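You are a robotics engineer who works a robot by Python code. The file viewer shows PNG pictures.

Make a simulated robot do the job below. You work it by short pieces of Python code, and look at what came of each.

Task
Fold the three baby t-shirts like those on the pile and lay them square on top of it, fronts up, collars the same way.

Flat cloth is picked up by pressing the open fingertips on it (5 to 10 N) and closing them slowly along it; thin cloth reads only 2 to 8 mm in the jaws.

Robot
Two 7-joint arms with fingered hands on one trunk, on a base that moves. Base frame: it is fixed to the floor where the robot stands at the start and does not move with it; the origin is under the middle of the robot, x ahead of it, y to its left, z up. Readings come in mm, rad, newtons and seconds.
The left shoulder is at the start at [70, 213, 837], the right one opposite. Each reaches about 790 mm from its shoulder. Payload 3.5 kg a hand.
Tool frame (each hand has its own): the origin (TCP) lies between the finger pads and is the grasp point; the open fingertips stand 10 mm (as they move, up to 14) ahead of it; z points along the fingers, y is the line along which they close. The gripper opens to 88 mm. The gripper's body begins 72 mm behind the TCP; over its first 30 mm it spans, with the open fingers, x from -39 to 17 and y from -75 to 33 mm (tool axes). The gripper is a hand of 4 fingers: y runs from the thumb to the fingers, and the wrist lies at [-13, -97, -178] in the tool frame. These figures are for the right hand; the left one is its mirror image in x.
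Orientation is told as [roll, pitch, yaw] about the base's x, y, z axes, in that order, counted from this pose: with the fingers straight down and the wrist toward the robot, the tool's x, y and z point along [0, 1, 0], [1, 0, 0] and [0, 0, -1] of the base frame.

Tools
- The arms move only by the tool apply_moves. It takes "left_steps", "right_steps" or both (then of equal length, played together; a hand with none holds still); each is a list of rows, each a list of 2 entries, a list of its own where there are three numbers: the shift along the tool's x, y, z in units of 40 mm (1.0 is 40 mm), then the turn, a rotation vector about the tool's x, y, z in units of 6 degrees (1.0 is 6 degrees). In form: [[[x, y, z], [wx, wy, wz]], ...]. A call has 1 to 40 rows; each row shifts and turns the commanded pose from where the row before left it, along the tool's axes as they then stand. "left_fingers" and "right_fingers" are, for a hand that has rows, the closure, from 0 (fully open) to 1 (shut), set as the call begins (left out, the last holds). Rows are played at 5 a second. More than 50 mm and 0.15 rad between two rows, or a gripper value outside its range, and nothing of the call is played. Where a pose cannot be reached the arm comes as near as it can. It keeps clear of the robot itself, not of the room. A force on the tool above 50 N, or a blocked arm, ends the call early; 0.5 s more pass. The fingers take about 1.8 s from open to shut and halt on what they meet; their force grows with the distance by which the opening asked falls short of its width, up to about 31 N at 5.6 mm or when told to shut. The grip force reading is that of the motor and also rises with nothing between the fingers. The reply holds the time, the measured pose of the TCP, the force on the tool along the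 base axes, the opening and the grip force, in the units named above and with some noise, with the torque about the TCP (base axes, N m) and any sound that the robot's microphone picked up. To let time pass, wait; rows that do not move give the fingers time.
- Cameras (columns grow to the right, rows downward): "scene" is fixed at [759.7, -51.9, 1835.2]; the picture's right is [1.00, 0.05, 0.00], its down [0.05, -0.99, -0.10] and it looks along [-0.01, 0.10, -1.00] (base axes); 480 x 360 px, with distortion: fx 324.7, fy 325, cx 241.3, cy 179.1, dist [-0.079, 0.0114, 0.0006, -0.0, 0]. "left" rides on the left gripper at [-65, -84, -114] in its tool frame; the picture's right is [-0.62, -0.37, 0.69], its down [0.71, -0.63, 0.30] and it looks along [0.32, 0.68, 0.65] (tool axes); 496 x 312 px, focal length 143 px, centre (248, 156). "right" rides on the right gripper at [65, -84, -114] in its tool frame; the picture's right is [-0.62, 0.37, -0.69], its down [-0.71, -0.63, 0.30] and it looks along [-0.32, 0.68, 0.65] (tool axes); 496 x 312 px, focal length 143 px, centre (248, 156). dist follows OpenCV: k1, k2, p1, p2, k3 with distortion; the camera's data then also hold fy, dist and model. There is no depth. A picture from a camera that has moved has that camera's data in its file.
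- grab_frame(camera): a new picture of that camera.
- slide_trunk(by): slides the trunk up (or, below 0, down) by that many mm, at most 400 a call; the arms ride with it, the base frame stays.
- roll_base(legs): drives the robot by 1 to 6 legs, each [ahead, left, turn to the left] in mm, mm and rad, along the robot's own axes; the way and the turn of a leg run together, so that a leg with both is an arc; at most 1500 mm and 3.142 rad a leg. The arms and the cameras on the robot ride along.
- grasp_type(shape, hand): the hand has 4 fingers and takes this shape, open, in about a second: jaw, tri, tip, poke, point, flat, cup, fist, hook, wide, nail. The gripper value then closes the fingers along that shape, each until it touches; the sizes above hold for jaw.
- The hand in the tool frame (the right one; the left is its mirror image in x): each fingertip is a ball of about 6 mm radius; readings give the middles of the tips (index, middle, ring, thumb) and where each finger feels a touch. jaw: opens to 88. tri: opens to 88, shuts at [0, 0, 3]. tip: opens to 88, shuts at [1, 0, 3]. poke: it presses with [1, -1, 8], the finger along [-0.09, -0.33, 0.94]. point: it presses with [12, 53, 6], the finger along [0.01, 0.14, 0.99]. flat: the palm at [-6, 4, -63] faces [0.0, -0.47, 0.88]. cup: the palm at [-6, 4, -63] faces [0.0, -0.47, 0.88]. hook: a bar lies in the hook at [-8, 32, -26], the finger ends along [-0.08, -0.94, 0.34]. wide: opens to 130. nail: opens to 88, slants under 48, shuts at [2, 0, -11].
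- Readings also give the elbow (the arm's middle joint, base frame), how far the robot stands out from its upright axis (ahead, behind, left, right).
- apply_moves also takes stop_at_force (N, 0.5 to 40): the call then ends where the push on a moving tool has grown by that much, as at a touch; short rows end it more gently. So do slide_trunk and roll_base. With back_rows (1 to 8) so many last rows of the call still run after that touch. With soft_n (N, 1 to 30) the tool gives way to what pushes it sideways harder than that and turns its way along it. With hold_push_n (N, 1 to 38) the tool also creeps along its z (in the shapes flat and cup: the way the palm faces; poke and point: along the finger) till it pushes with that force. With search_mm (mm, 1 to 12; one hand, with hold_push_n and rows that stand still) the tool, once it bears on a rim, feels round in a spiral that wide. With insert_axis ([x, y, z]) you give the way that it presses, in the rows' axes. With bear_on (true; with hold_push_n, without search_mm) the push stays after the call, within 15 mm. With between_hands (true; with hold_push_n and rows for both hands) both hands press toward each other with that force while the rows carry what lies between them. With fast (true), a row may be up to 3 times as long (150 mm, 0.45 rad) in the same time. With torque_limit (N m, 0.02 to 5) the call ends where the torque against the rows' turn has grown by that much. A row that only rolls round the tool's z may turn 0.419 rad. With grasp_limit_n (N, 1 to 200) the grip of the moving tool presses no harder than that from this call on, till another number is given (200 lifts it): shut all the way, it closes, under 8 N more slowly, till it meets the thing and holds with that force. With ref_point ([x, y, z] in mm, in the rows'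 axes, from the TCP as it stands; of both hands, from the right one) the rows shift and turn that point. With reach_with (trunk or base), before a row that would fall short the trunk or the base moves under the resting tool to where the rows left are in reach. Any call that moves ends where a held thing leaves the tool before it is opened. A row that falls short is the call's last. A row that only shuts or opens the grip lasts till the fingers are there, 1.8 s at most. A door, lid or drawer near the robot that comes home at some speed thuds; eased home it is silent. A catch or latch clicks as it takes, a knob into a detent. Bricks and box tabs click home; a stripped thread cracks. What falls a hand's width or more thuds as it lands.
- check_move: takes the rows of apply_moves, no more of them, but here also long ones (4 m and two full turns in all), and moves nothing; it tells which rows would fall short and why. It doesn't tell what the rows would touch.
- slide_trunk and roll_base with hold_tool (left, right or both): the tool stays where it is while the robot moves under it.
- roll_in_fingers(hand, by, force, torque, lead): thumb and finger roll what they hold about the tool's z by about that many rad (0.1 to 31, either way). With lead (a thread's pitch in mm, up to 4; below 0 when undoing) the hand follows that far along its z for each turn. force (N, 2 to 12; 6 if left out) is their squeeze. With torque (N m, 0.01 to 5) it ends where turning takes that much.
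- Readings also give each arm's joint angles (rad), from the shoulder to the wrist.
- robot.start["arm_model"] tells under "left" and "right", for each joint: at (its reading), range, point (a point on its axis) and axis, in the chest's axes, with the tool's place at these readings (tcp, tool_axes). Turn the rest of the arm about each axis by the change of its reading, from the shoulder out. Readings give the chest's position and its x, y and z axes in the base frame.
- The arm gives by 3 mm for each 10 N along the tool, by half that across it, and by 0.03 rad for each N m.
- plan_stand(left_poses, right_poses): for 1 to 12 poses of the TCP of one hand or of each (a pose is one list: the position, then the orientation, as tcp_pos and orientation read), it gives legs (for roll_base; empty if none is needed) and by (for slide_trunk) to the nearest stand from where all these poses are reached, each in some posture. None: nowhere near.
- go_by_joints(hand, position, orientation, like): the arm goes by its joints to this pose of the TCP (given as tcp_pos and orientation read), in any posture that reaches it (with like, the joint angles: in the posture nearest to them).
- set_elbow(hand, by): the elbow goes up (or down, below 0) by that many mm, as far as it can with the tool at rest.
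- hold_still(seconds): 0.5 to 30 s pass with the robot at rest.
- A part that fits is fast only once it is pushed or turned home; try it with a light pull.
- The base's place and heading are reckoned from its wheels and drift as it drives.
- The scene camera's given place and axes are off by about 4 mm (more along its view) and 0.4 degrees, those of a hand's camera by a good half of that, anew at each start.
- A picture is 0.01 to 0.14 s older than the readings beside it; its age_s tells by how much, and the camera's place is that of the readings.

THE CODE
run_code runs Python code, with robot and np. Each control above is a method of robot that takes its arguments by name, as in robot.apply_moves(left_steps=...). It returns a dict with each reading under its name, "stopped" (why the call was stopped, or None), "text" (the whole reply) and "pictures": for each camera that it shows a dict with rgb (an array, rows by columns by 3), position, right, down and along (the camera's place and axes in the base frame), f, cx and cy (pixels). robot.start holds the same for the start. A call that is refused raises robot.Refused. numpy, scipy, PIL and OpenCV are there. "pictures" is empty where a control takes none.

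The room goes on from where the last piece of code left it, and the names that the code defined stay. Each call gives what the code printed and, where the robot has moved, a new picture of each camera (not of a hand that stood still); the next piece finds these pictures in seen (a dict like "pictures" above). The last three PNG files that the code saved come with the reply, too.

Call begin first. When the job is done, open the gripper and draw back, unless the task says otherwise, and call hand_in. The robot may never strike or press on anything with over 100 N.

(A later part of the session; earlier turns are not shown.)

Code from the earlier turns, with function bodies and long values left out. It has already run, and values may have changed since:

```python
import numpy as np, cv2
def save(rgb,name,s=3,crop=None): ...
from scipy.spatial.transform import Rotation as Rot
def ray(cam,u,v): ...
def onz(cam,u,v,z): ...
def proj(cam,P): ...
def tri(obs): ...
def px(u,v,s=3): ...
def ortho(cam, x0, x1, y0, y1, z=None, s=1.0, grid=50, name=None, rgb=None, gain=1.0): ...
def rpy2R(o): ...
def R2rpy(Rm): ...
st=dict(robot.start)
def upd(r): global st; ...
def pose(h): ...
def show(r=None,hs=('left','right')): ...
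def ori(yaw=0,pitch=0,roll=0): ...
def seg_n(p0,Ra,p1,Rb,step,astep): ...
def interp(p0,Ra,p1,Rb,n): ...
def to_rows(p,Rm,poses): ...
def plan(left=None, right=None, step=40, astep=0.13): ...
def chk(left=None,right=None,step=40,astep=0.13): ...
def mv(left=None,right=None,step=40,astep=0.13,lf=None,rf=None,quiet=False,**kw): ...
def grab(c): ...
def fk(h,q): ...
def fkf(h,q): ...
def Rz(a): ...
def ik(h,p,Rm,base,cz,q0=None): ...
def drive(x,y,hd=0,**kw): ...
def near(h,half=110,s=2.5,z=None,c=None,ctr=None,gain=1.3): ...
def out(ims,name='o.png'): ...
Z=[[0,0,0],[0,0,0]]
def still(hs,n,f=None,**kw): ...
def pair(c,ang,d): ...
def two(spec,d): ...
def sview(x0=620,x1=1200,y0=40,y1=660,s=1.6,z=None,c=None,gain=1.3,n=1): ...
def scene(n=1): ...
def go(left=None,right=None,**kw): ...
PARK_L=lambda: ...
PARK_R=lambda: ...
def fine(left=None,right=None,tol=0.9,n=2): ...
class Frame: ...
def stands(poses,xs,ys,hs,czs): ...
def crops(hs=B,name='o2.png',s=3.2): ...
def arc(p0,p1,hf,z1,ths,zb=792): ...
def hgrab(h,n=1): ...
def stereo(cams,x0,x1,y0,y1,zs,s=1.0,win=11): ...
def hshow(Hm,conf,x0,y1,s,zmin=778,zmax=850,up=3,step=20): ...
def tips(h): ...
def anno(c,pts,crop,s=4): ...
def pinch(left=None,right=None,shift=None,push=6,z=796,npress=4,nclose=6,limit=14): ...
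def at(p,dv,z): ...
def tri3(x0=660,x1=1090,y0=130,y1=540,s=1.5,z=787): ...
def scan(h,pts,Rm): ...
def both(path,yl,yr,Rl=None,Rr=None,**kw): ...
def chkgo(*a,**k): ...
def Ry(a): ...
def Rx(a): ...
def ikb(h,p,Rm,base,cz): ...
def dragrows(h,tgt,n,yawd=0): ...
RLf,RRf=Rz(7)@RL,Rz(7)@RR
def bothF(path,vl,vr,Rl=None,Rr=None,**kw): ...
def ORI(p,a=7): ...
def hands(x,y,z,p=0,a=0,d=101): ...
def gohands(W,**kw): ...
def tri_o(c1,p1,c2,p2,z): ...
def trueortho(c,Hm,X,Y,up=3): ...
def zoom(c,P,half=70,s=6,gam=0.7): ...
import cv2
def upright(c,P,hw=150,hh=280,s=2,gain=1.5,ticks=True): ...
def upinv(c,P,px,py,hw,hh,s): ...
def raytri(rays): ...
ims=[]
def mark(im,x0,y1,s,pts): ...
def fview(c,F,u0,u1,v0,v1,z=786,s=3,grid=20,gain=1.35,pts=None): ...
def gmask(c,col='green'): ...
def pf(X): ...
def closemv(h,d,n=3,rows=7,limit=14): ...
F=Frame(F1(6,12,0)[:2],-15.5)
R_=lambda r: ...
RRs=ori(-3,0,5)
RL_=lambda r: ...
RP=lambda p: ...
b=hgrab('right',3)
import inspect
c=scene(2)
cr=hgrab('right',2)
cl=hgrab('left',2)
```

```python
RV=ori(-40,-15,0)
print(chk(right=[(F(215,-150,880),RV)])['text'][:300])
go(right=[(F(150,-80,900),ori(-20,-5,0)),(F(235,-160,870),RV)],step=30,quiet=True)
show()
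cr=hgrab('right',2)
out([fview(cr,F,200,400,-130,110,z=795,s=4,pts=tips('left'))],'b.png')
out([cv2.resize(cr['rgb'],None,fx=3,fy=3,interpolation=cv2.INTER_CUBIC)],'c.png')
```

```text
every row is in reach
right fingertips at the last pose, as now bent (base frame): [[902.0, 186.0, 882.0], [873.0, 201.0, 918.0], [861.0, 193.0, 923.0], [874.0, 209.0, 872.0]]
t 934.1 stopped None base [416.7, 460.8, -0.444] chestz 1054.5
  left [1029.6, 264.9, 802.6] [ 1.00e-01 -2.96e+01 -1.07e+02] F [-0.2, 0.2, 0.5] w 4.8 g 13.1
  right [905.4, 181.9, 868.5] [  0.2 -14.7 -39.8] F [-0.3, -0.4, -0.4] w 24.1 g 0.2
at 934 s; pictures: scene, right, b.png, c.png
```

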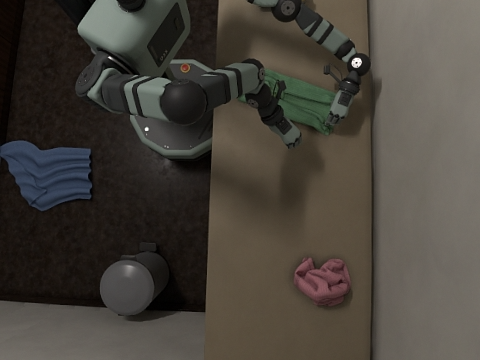

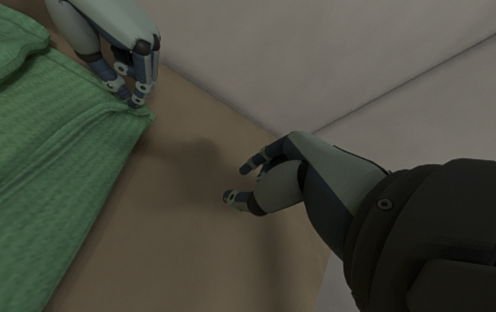

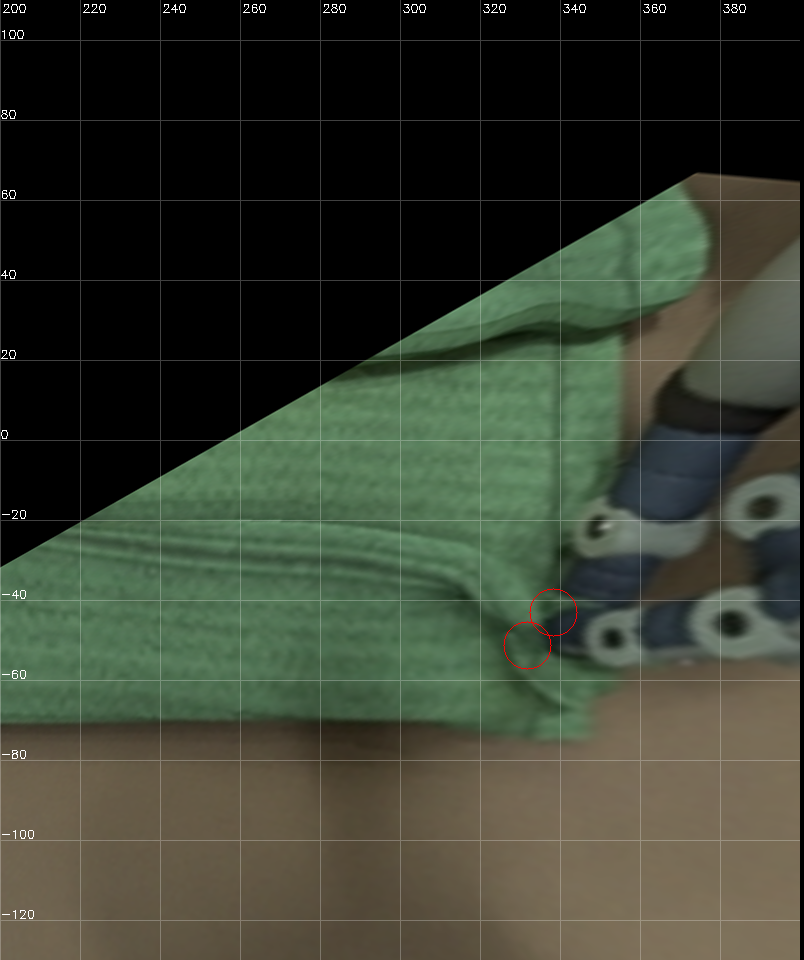

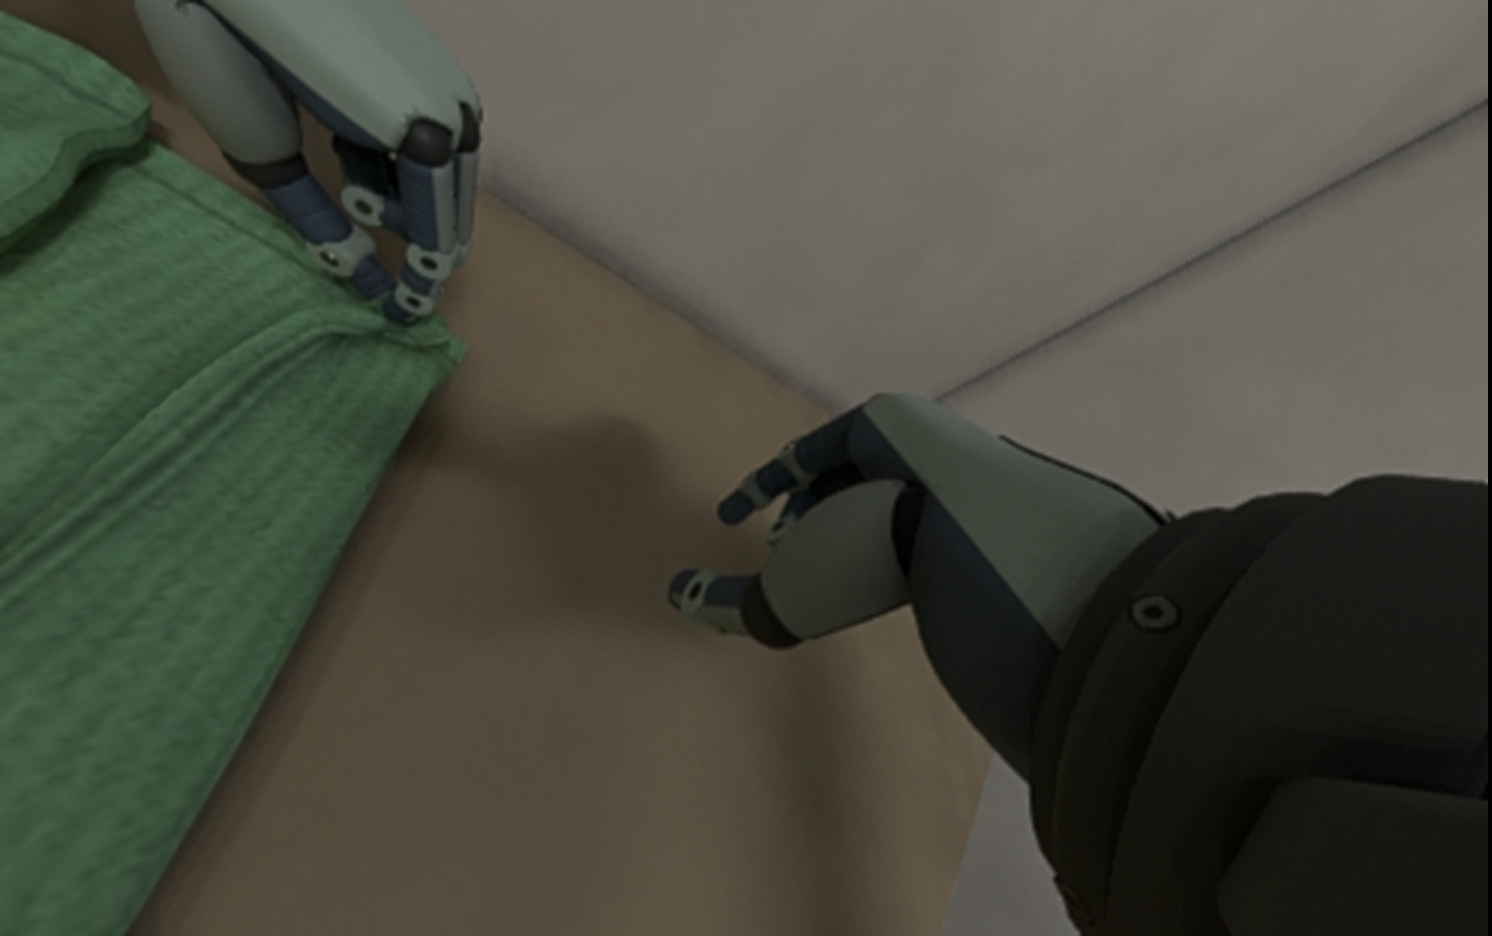

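```python
Rl=pose('left')[1]
still(('left',),3,f=0.78)
cr0=hgrab('right',1)
go(left=[(F(334,-46,825),Rl)],step=8,quiet=True)
show()
cr=hgrab('right',2); cl=hgrab('left',2)
out([fview(cr,F,240,400,-110,70,z=795,s=4,pts=tips('left')),fview(cl,F,240,400,-110,70,z=795,s=4,pts=tips('left'))],'b.png')
out([cv2.resize(x['rgb'][30:190,40:220],None,fx=5,fy=5,interpolation=cv2.INTER_CUBIC) for x in (cr0,cr)],'c.png')
```

```text
t 936.4 stopped None base [416.6, 460.8, -0.444] chestz 1054.4
  left [1030.1, 266.4, 825.0] [ 1.000e-01 -2.960e+01 -1.069e+02] F [0.2, -0.1, -0.2] w 20.0 g 0.1
  right [904.3, 182.0, 870.1] [  0.2 -14.7 -39.7] F [0.7, 0.5, 0.0] w 24.1 g 0.0
at 937 s; pictures: scene, left, b.png, c.png
```

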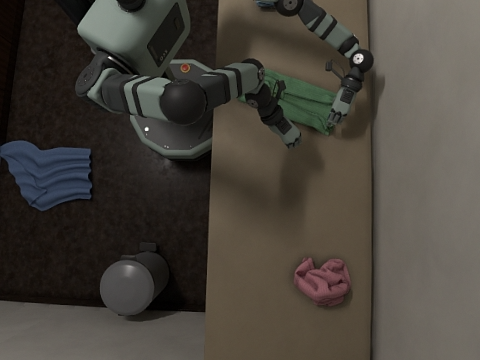

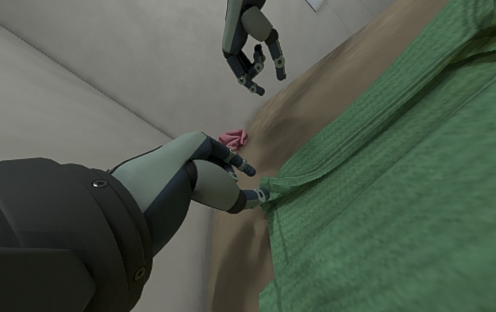

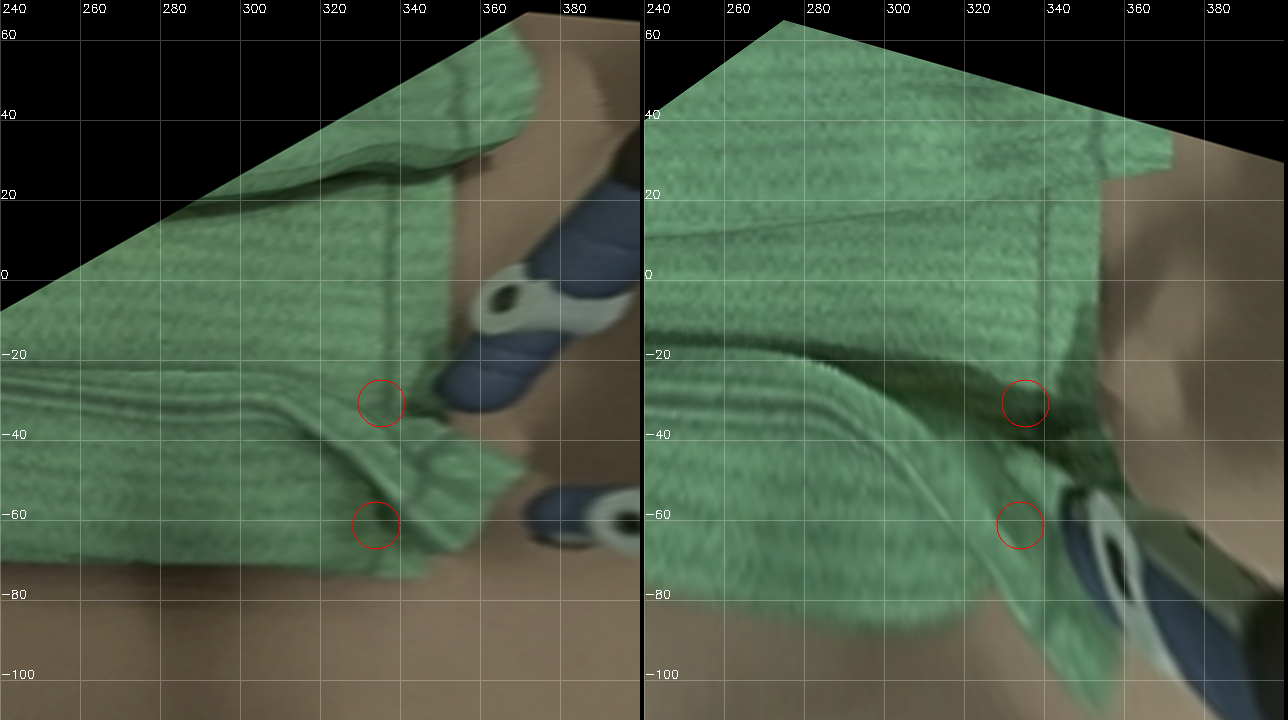

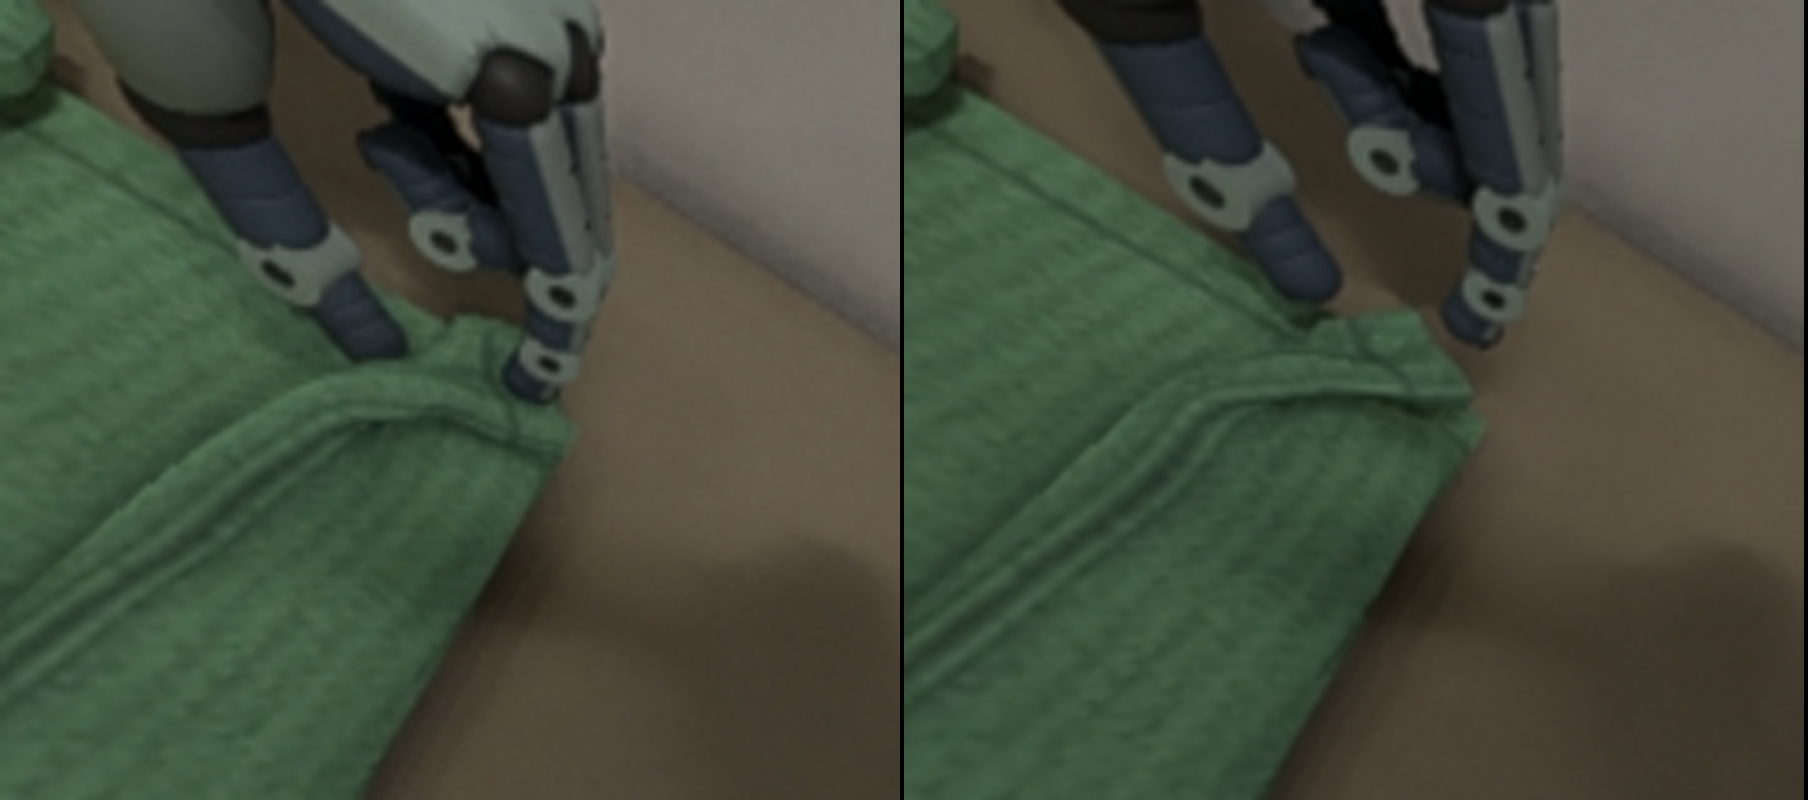

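```python
def ftri(*obs,z=795):
    rays=[]
    for c,u,v in obs:
        C=np.array(c['position'],float); Q=F(u,v,z); rays.append((C,(Q-C)/np.linalg.norm(Q-C)))
    X,e=raytri(rays); return pf(X),e
print(ftri((cr,355,-67),(cl,354,-108)))
print(ftri((cr,345,-58),(cl,338,-88)))
print(ftri((cr,310,-28),(cl,292,-30)))
print(ftri((cr,374,40),(cl,372,28)))
print([pf(t) for t in tips('left')])
print([pf(t) for t in (np.array(cr['position']),np.array(cl['position']))])
```

```text
(array([335.9, -65.9, 812.8]), [1.1, 1.1])
(array([327.1, -57.6, 810.4]), [0.5, 0.5])
(array([295.9, -27.7, 802. ]), [6.2, 6.2])
(array([361.3,  34.4, 804.6]), [0.2, 0.2])
[array([334.2, -61.3, 830.5]), array([335.4, -31. , 814.2])]
[array([162.9, -54.9, 959. ]), array([274. ,  85.6, 880.6])]
at 937 s; pictures: none, as the robot has not moved
```

```python
R0=ori(-107,-5,0)
go(left=[(F(334,-70,840),ori(-107,-20,0)),(F(333,-92,828),R0)],step=15,lf=0.95,quiet=True)
go(left=[(F(333,-88,808),R0)],step=10,quiet=True)
print([pf(t) for t in tips('left')])
ims=[hgrab('right',1)]
go(left=[(F(333,-65,808),R0),(F(334,-50,811),R0)],step=8,quiet=True)
ims.append(hgrab('right',1))
show()
out([cv2.resize(x['rgb'][30:190,40:220],None,fx=5,fy=5,interpolation=cv2.INTER_CUBIC) for x in ims],'c.png')
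```

```text
NOT MOVED: left hand would fall short: row 1, 2 (row 1: the arm is stretched; short by 4.0 mm and 0.017 rad; another posture of the arm reaches the last pose; with reach_with the robot looks for a place from which the rows are in reach)
left fingertips at the last pose, as now bent (base frame): [[1082.0, 252.0, 791.0], [1088.0, 278.0, 831.0], [1089.0, 294.0, 832.0], [1054.0, 259.0, 808.0]]
Traceback (most recent call last):
  File "code196", line 2, in <module>
    go(left=[(F(334,-70,840),ori(-107,-20,0)),(F(333,-92,828),R0)],step=15,lf=0.95,quiet=True)
    ~~^^^^^^^^^^^^^^^^^^^^^^^^^^^^^^^^^^^^^^^^^^^^^^^^^^^^^^^^^^^^^^^^^^^^^^^^^^^^^^^^^^^^^^^^
  File "code23", line 3, in go
    def go(left=None,right=None,**kw): return _go(left,right,**kw)
                                              ~~~^^^^^^^^^^^^^^^^^
  File "code18", line 12, in go
    if not c.startswith('every'): print('NOT MOVED:',c); raise RuntimeError('unreachable')
                                                         ^^^^^^^^^^^^^^^^^^^^^^^^^^^^^^^^^
RuntimeError: unreachable
at 937 s; pictures: scene
```

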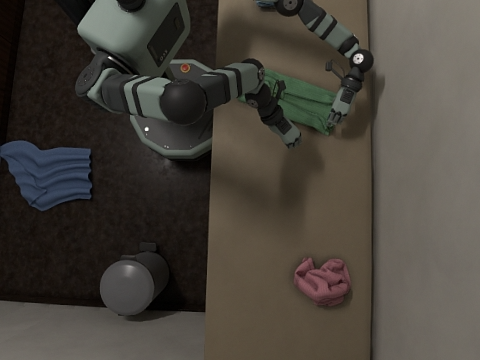

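```python
for R0 in (ori(-90,-20,0),ori(-80,-15,0),ori(-70,-15,0),ori(-60,-10,0)):
    t=chk(left=[(F(334,-60,840),R0),(F(333,-92,828),R0),(F(333,-88,808),R0)])['text']; print(t[:100])
    if t.startswith('every'): break
go(left=[(F(334,-60,840),R0),(F(333,-92,828),R0)],step=15,lf=0.95,quiet=True)
go(left=[(F(333,-88,808),R0)],step=10,quiet=True)
print([pf(t) for t in tips('left')])
ims=[hgrab('right',1)]
go(left=[(F(333,-65,808),R0),(F(334,-50,811),R0)],step=8,quiet=True)
ims.append(hgrab('right',1))
show()
out([cv2.resize(x['rgb'][30:190,40:220],None,fx=5,fy=5,interpolation=cv2.INTER_CUBIC) for x in ims],'c.png')
```

```text
every row is in reach
left fingertips at the last pose, as now bent (base frame): [[1026.0, 274.0, 7
!! off target left 83.2 time_s: 940.8
left_tcp_pos: [1019.6, 296.7, 792.3]
left_orientation: [-0.655, 0.434, -0.199]
left_contact_force: [0.2, -0.3, 2.2]
left_ft_torque: [-0.04, -0.01, -0.01]
left_width: 1.6
left_grip_force: 0.1
left_shape: tip
left_fingertips: [[-1.1, 5.9, 3.2], [6.3, -2.8, -40.4], [20.8, -6.7, -46.0], [-
Traceback (most recent call last):
  File "code197", line 5, in <module>
    go(left=[(F(333,-88,808),R0)],step=10,quiet=True)
    ~~^^^^^^^^^^^^^^^^^^^^^^^^^^^^^^^^^^^^^^^^^^^^^^^
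  File "code23", line 3, in go
    def go(left=None,right=None,**kw): return _go(left,right,**kw)
                                              ~~~^^^^^^^^^^^^^^^^^
  File "code18", line 15, in go
    if r['stopped'] and 'stop_at_force' not in kw: raise RuntimeError(r['stopped'])
                                                   ^^^^^^^^^^^^^^^^^^^^^^^^^^^^^^^^
RuntimeError: stopped in row 5 (left hand): the force on the tool passed its limit at 52 N (the readings are from after the stop); the commanded pose is now the measured one
at 943 s; hardest force stop 52 N; pictures: scene, left
```

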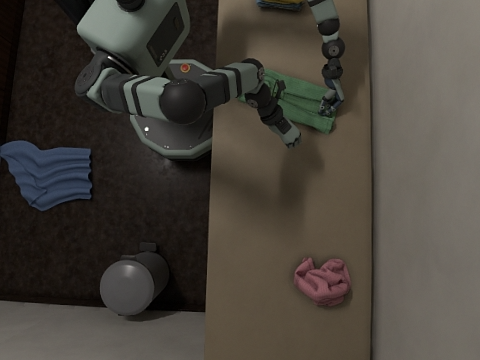

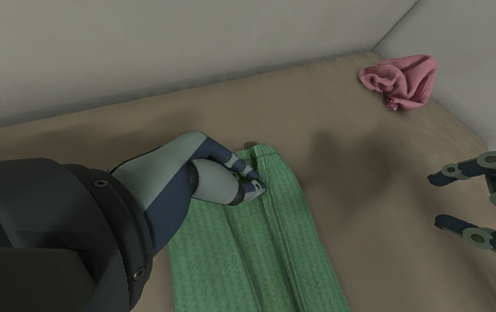

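```python
show(); print(st['text'] if 'text' in st else '')
print([pf(t) for t in tips('left')])
cr=hgrab('right',2); cl=hgrab('left',2)
out([cv2.resize(cl['rgb'],None,fx=2,fy=2),cv2.resize(cr['rgb'],None,fx=2,fy=2)],'c.png')
m=robot.start['arm_model']['left']
try:
    print([ (j['range']) for j in m['joints']])
except Exception as e: print(m)
```

```text
t 943.0 stopped stopped in row 5 (left hand): the force on the tool passed its limit at 52 N (the readings are from after the stop); the commanded pose is now the measured one base [416.6, 460.8, -0.443] chestz 1053.9
  left [1013.2, 300.7, 802.2] [-57.8  24.1 -17.8] F [0.3, -0.9, 6.7] w 1.4 g 0.0
  right [903.9, 182.3, 869.9] [  0.2 -14.7 -39.7] F [-0.2, -0.6, 0.0] w 24.1 g 0.1
time_s: 943.0
left_tcp_pos: [1013.2, 300.7, 802.2]
left_orientation: [-1.009, 0.42, -0.31]
left_contact_force: [0.3, -0.9, 6.7]
left_ft_torque: [0.19, -0.15, 0.03]
left_width: 1.4
left_grip_force: 0.0
left_shape: tip
left_fingertips: [[-1.2, 7.6, 3.0], [6.3, -2.8, -40.4], [21.0, -5.2, -45.1], [-0.2, -8.3, 3.5]]
left_joint angles: [1.871, 0.553, 0.522, 1.422, -0.213, -0.25, 0.316]
left_elbow: [861.4, 642.7, 1107.1]
right_tcp_pos: [903.9, 182.3, 869.9]
right_orientation: [0.003, -0.257, -0.693]
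right_contact_force: [-0.2, -0.6, 0.0]
right_ft_torque: [-0.02, -0.02, -0.01]
right_width: 24.1
right_grip_force: 0.1
right_shape: tip
right_fingertips: [[-0.3, 17.7, 2.6], [-6.6, -3.3, -40.3], [-20.6, -5.6, -45.7], [-0.4, -19.5, 2.2]]
right_joint angles: [2.169, -0.058, 0.895, 1.744, 1.162, 0.349, 0.438]
right_elbow: [630.4, 167.5, 1205.4]
left joints allow a turn about the tool's z of: [1.047, -1.396]
trunk travel left (down, up): [-618.0, 222.0]
robot x, y, heading: [416.6, 460.8, -0.443]
stands out: [653.0, 265.0, 432.0, 274.0]
chest position: [418.9, 460.6, 1053.9]
chest axes: [[0.9022, -0.4312, -0.0026], [0.4312, 0.9022, -0.001], [0.0028, -0.0003, 1.0]]
stops so far: 2, the hardest at 52 N
stopped in row 5 (left hand): the force on the tool passed its limit at 52 N (the readings are from after the stop); the commanded pose is now the measured one
[array([300.7, -17.8, 801.6]), array([316.1, -21.5, 800.2])]
{'at': [2.89009, 0.12776, 0.04887, 0.73339, 1.07826, -1.43763, -1.14406], 'range': [[-1.15192, 2.96706], [-0.40143, 2.56563], [-2.56563, 2.56563], [0.03491, 2.51327], [-1.46608, 1.46608], [-2.00713, 2.00713], [-3.00197, 3.00197]], 'point': [[67.8, 144.8, 0.5], [67.8, 212.2, 0.5], [89.4, 223.5, 85.6], [167.9, 248.2, 277.3], [335.8, 265.4, 423.7], [365.2, 330.7, 434.1], [398.6, 330.7, 390.3]], 'axis': [[0.0, -1.0, -0.0008], [-0.9692, -0.0002, 0.2463], [-0.2442, -0.1267, -0.9614], [0.016, 0.9908, -0.1346], [-0.5568, 0.1206, 0.8219], [0.7242, -0.4141, 0.5514], [-0.6058, -0.0002, 0.7956]], 'slides': [False, False, False, False, False, False, False], 'tcp': [463.0, 318.1, 256.7], 'tool_axes': [[0.0001, 1.0, 0.0003], [1.0, -0.0001, 0.005], [0.005, 0.0003, -1.0]]}
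at 943 s; pictures: c.png
```

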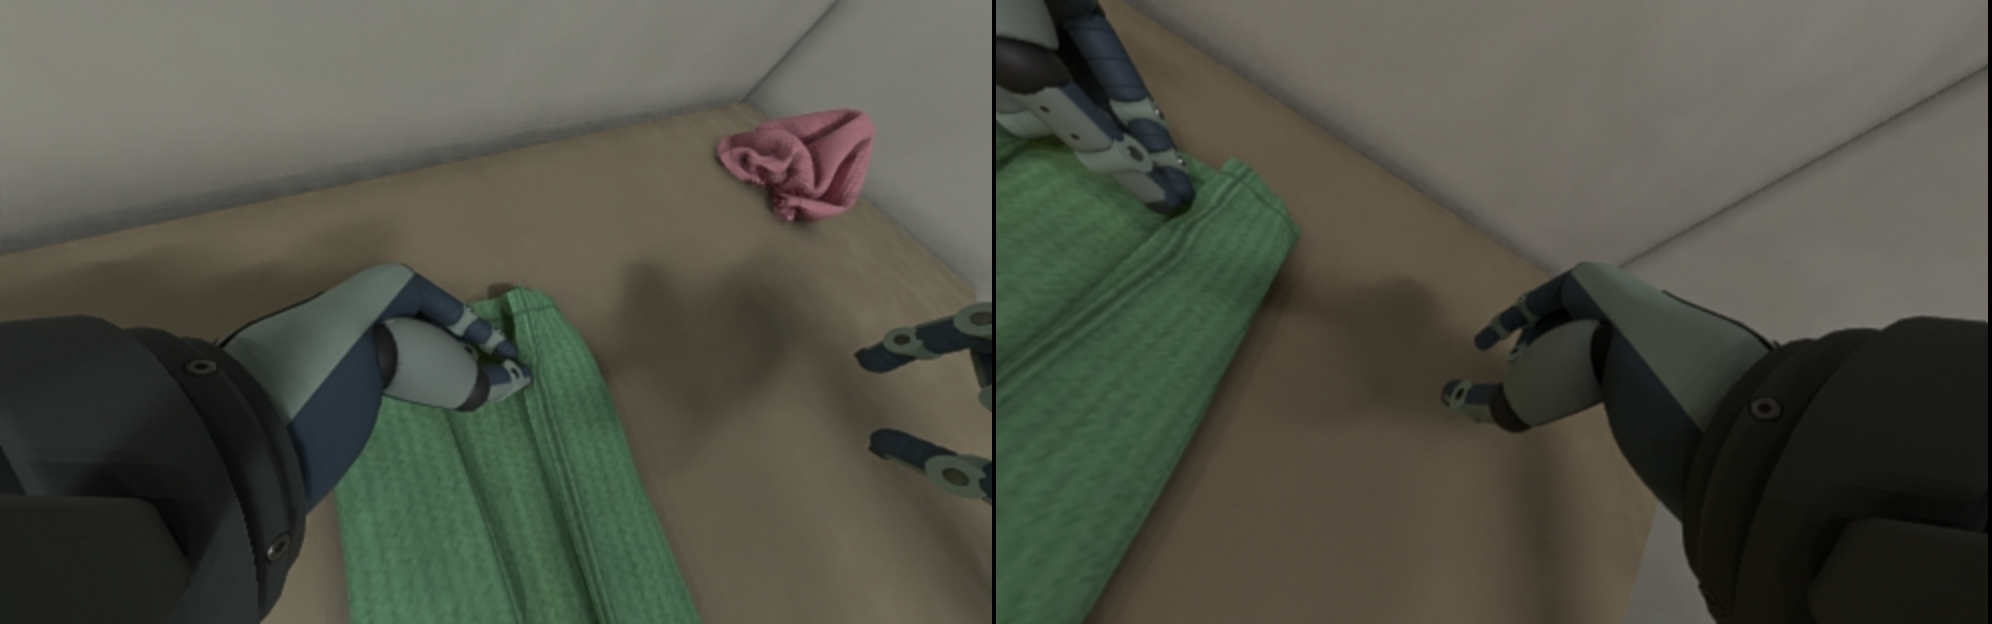

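```python
print(np.round(R0,2))
import types
names=set()
for k,v in list(globals().items()):
    if isinstance(v,types.FunctionType):
        def walk(co):
            s=set(co.co_names)
            for c_ in co.co_consts:
                if isinstance(c_,types.CodeType): s|=walk(c_)
            return s
        for n in walk(v.__code__):
            if n in globals() and not isinstance(globals()[n],(types.FunctionType,types.ModuleType,type)): names.add(n)
print(sorted(names))
```

```text
[[-0.29 -0.95 -0.08]
 [-0.9   0.3  -0.32]
 [ 0.33 -0.02 -0.94]]
['AM', 'AMn', 'F', 'HM', 'R0', 'RL', 'RR', 'SOFF', 'T', 'Z', 'ZT', 'r_', 'robot', 'seeds', 'st', 'vdir', 'x']
at 943 s; pictures: none, as the robot has not moved
```

```python
R0=np.array([[0,1,0],[1,0,0],[0,0,-1.]])
def rpy2R(o): return Rot.from_euler('xyz',o).as_matrix()@np.array([[0,1,0],[1,0,0],[0,0,-1.]])
_mv_old=mv
def mv(left=None,right=None,**kw):
    assert np.allclose(R0,[[0,1,0],[1,0,0],[0,0,-1]]) and Z==[[0,0,0],[0,0,0]]
    r=_mv_old(left=left,right=right,**kw)
    for h,w in (('left',left),('right',right)):
        if w is None or r['stopped']: continue
        w=w[-1] if isinstance(w,list) else w
        if w[0] is not None and np.linalg.norm(pose(h)[0]-np.array(w[0]))>20: raise RuntimeError('off target '+h)
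    return r
print(Z,[pf(t) for t in tips('left')])
p,Rl=pose('left')
go(left=[(p+[0,6,12],Rl)],step=6,quiet=True); show()
go(left=[(p+[0,15,60],Rl)],step=15,quiet=True)
go(left=[(F(270,20,900),ori(-30,0,-20))],step=20,quiet=True); show()
cr=hgrab('right',2); cl=hgrab('left',2)
out([fview(cr,F,200,400,-110,90,z=795,s=4),fview(cl,F,200,400,-110,90,z=795,s=4)],'b.png')
```

```text
[[0, 0, 0], [0, 0, 0]] [array([315.4, -20. , 798.6]), array([300.4, -19.3, 804. ])]
t 944.7 stopped None base [416.6, 460.8, -0.444] chestz 1052.9
  left [1015.0, 306.8, 813.4] [-58.5  24.6 -17.9] F [0.5, 0.2, -0.1] w 1.4 g 0.0
  right [904.3, 182.1, 869.7] [  0.2 -14.7 -39.7] F [0.7, 0.4, -0.1] w 24.1 g 0.1
t 947.8 stopped None base [416.6, 460.8, -0.444] chestz 1053.1
  left [986.5, 346.4, 900.4] [-19.9   0.2 -30.2] F [-0.3, 0.7, -0.3] w 1.4 g 0.0
  right [904.2, 182.1, 869.7] [  0.2 -14.7 -39.7] F [0.6, 0.2, 0.1] w 24.1 g 0.1
at 948 s; pictures: scene, left, b.png
```

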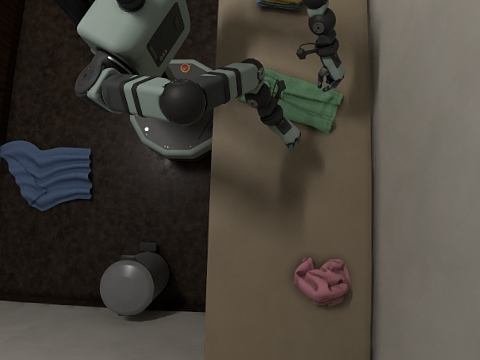

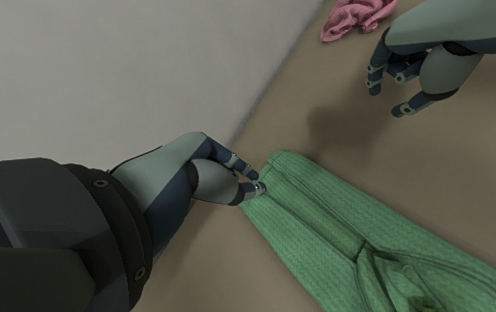

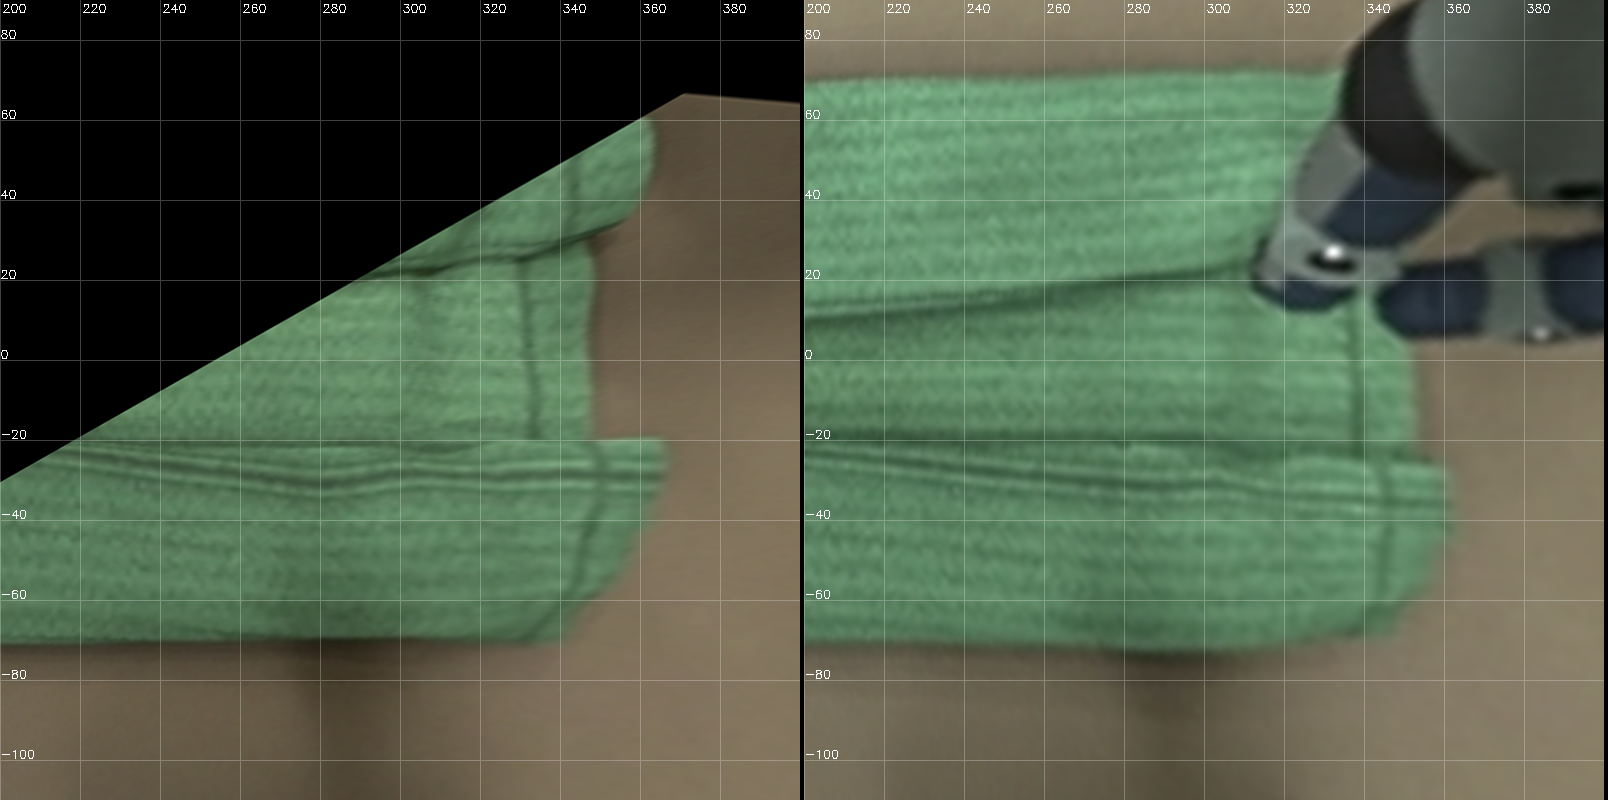

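```python
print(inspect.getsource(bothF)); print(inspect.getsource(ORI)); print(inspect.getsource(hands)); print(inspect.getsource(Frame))
RLf=ori(-12-15.5,0,-20); RRf=ori(12-15.5,0,20)
go(left=[(F(230,90,920),ori(-37.5,0,-20))],right=[(F(200,-150,920),ori(-13.5,0,20))],step=30,lf=0.72,rf=0.72,quiet=True)
b=F(-312,0,0); drive(b[0],b[1],-15.5)
go(left=[(F(170,75,900),RLf)],right=[(F(170,-75,900),RRf)],step=30,quiet=True); show()
cr=hgrab('right',2); cl=hgrab('left',2)
out([fview(cl,F,-10,380,-100,100,z=797,s=3)],'a.png'); out([fview(cr,F,-10,380,-100,100,z=797,s=3)],'b.png')
```

```text
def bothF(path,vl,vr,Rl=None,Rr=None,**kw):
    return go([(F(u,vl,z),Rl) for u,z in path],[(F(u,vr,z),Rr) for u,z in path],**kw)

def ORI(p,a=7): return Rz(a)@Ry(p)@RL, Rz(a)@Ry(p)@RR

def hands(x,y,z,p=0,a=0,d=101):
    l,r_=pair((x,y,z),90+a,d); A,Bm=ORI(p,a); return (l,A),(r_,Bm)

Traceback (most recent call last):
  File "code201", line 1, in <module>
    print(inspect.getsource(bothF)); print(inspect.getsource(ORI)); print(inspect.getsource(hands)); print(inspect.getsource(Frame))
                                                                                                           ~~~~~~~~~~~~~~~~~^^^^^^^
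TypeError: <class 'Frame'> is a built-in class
at 948 s; pictures: none, as the robot has not moved
```

```python
RLf=ori(-12-15.5,0,-20); RRf=ori(12-15.5,0,20)
go(left=[(F(230,90,920),ori(-37.5,0,-20))],right=[(F(200,-150,920),ori(-13.5,0,20))],step=30,lf=0.72,rf=0.72,quiet=True)
b=F(-312,0,0); drive(b[0],b[1],-15.5)
go(left=[(F(170,75,900),RLf)],right=[(F(170,-75,900),RRf)],step=30,quiet=True); show()
cr=hgrab('right',2); cl=hgrab('left',2)
out([fview(cl,F,-10,380,-100,100,z=797,s=3)],'a.png'); out([fview(cr,F,-10,380,-100,100,z=797,s=3)],'b.png')
```

```text
base [416.8, 484.0, -0.271] None
t 953.5 stopped None base [416.9, 484.0, -0.271] chestz 1054.4
  left [904.6, 426.8, 901.5] [-19.9   0.1 -27.7] F [-0.4, -0.9, 0.4] w 20.6 g 0.0
  right [862.2, 279.8, 901.4] [19.9 -0.1 -3.7] F [-0.4, 0.7, 0.9] w 24.1 g 0.0
at 954 s; pictures: scene, right, left, a.png, b.png
```

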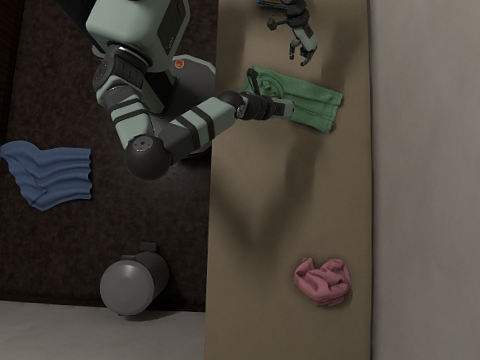

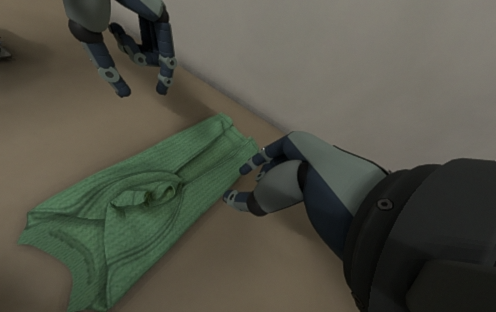

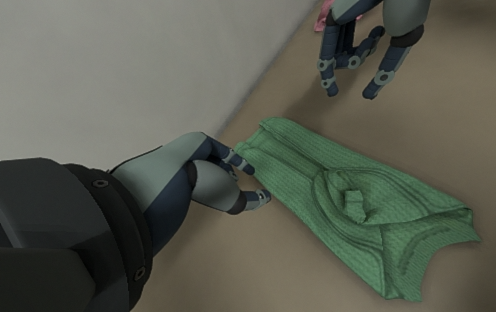

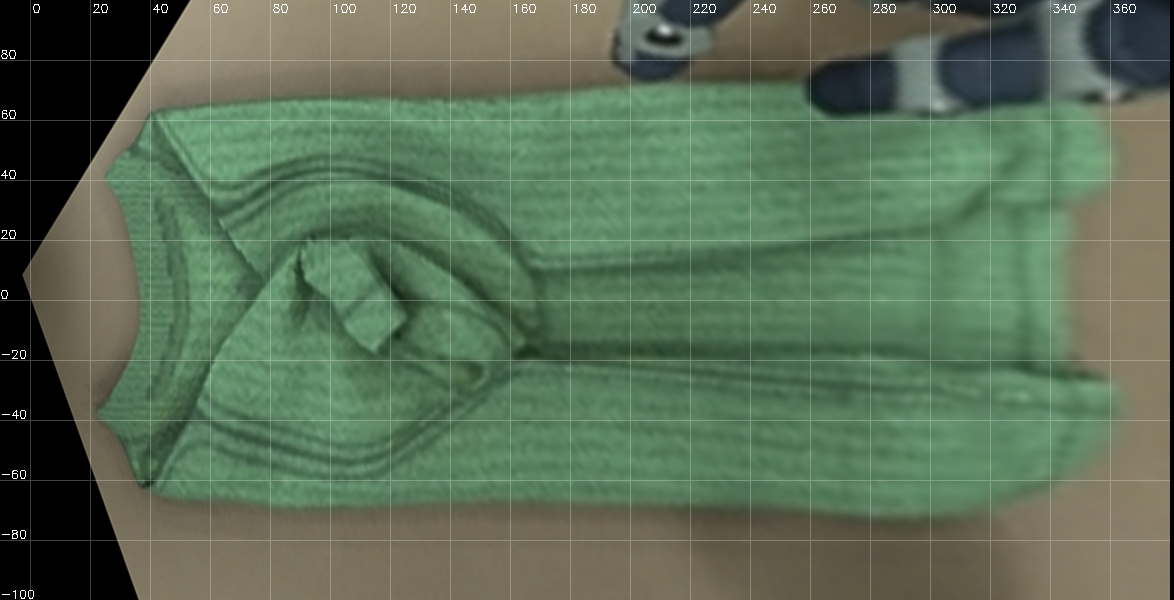

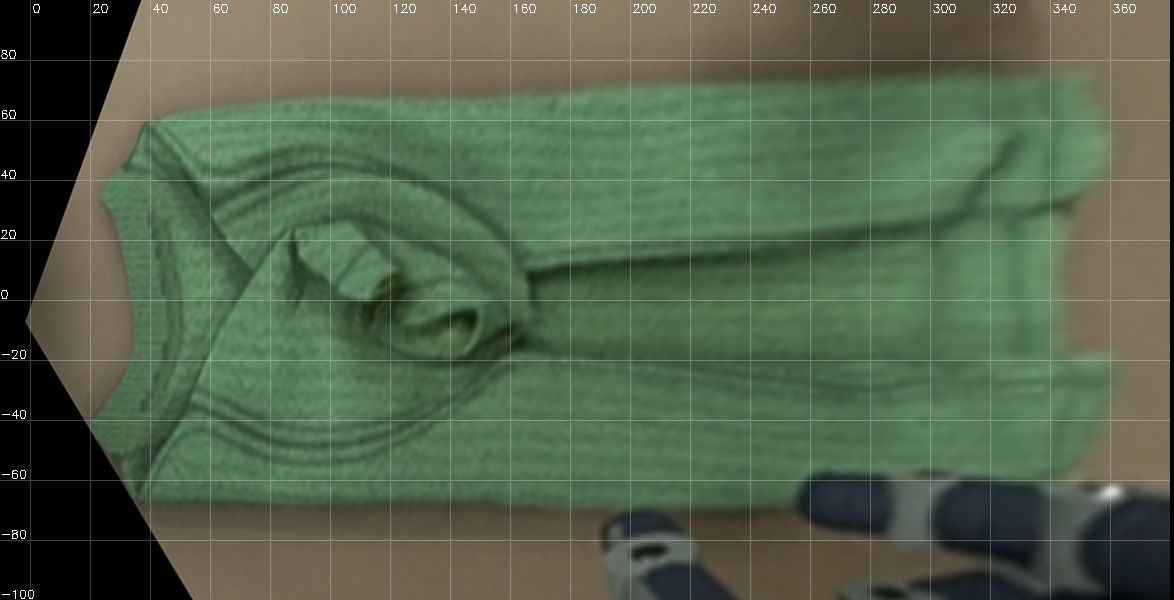

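```python
for a,b in [((114,-16),(104,0)),((124,-6),(121,8)),((92,18),(89,22)),((110,17),(108,24)),((150,-26),(146,-14)),((150,-12),(148,-4)),((361,-32),(361,-19)),((361,45),(360,56)),((25,41),(23,35)),((22,-38),(20,-43))]:
    print(ftri((cl,*a),(cr,*b),z=797))
out([fview(cl,F,50,190,-70,70,z=812,s=6,grid=10),fview(cr,F,50,190,-70,70,z=812,s=6,grid=10)],'a.png')
```

```text
(array([106.5,  -7. , 821. ]), [4.5, 4.5])
(array([119.1,   1. , 817.7]), [1.4, 1.4])
(array([ 90.3,  19.5, 803.4]), [1.5, 1.5])
(array([107.8,  19.6, 807.8]), [1.0, 1.0])
(array([143.1, -18.2, 814.9]), [1.8, 1.8])
(array([145.6,  -7.5, 809.2]), [0.9, 0.9])
(array([338. , -23.4, 816.3]), [0.0, 0.0])
(array([340.7,  47. , 813.7]), [0.3, 0.3])
(array([ 21.3,  39.6, 786.8]), [1.0, 1.0])
(array([ 18.8, -42. , 788.8]), [1.0, 1.0])
at 954 s; pictures: a.png
```

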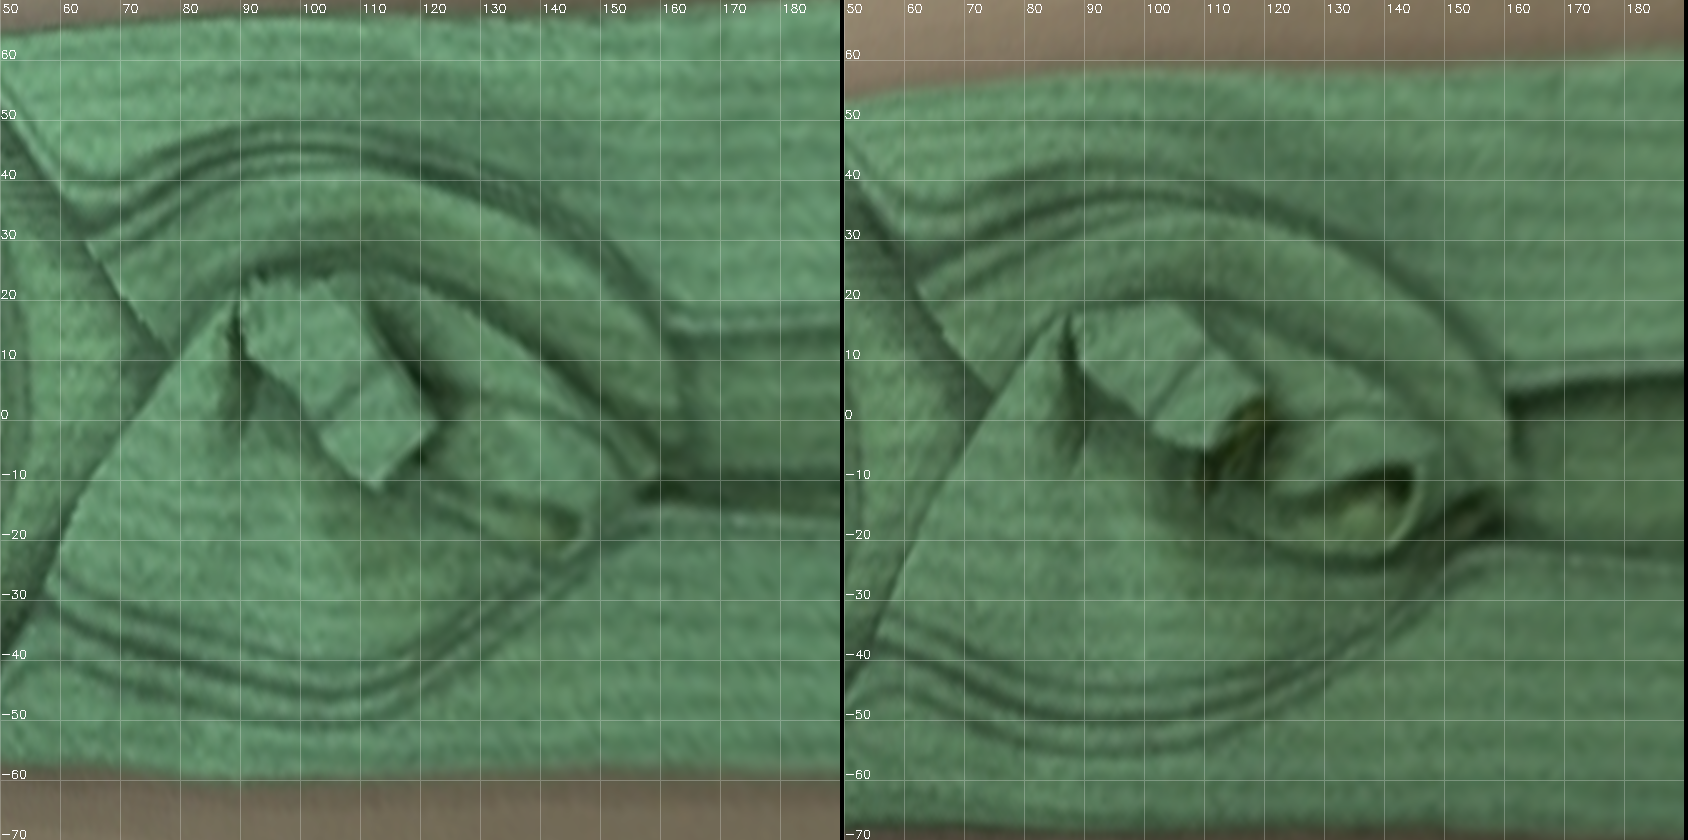

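```python
Rs=ori(-15.5+15,0,25)
go(left=[(F(170,130,900),RLf)],right=[(F(124,-42,840),Rs)],step=25,rf=0.84,quiet=True)
go(right=[(F(124,-40,812),Rs)],step=10,quiet=True); show(hs=('right',)); print([pf(t) for t in tips('right')])
go(right=[(F(124,-12,811),Rs),(F(125,15,815),Rs)],step=8,quiet=True); show(hs=('right',))
c1=hgrab('left',1)
go(right=[(F(128,45,816),Rs)],step=8,quiet=True); show(hs=('right',))
go(right=[(F(128,48,850),Rs),(F(170,-75,900),RRf)],step=25,quiet=True)
cr=hgrab('right',2); cl=hgrab('left',2)
out([fview(x_,F,10,200,-90,90,z=800,s=3.4) for x_ in (c1,cl,cr)],'a.png')
```

```text
t 956.1 stopped None base [416.9, 484.0, -0.271] chestz 1052.7
  right [828.5, 327.0, 812.3] [25.3 -0.1 -0.3] F [-0.8, 0.3, 0.0] w 12.4 g 0.0
[array([135.2, -35.9, 809.6]), array([110.8, -42.1, 810. ])]
t 958.1 stopped None base [416.9, 484.0, -0.271] chestz 1052.7
  right [844.9, 380.2, 814.2] [24.6  0.  -0.3] F [-0.7, 0.0, -0.5] w 12.4 g 0.0
t 959.2 stopped None base [416.9, 484.0, -0.271] chestz 1052.1
  right [855.7, 410.3, 816.1] [25.2  0.2 -0.8] F [-0.3, 0.0, -0.3] w 12.4 g 0.1
at 961 s; pictures: scene, right, left, a.png
```

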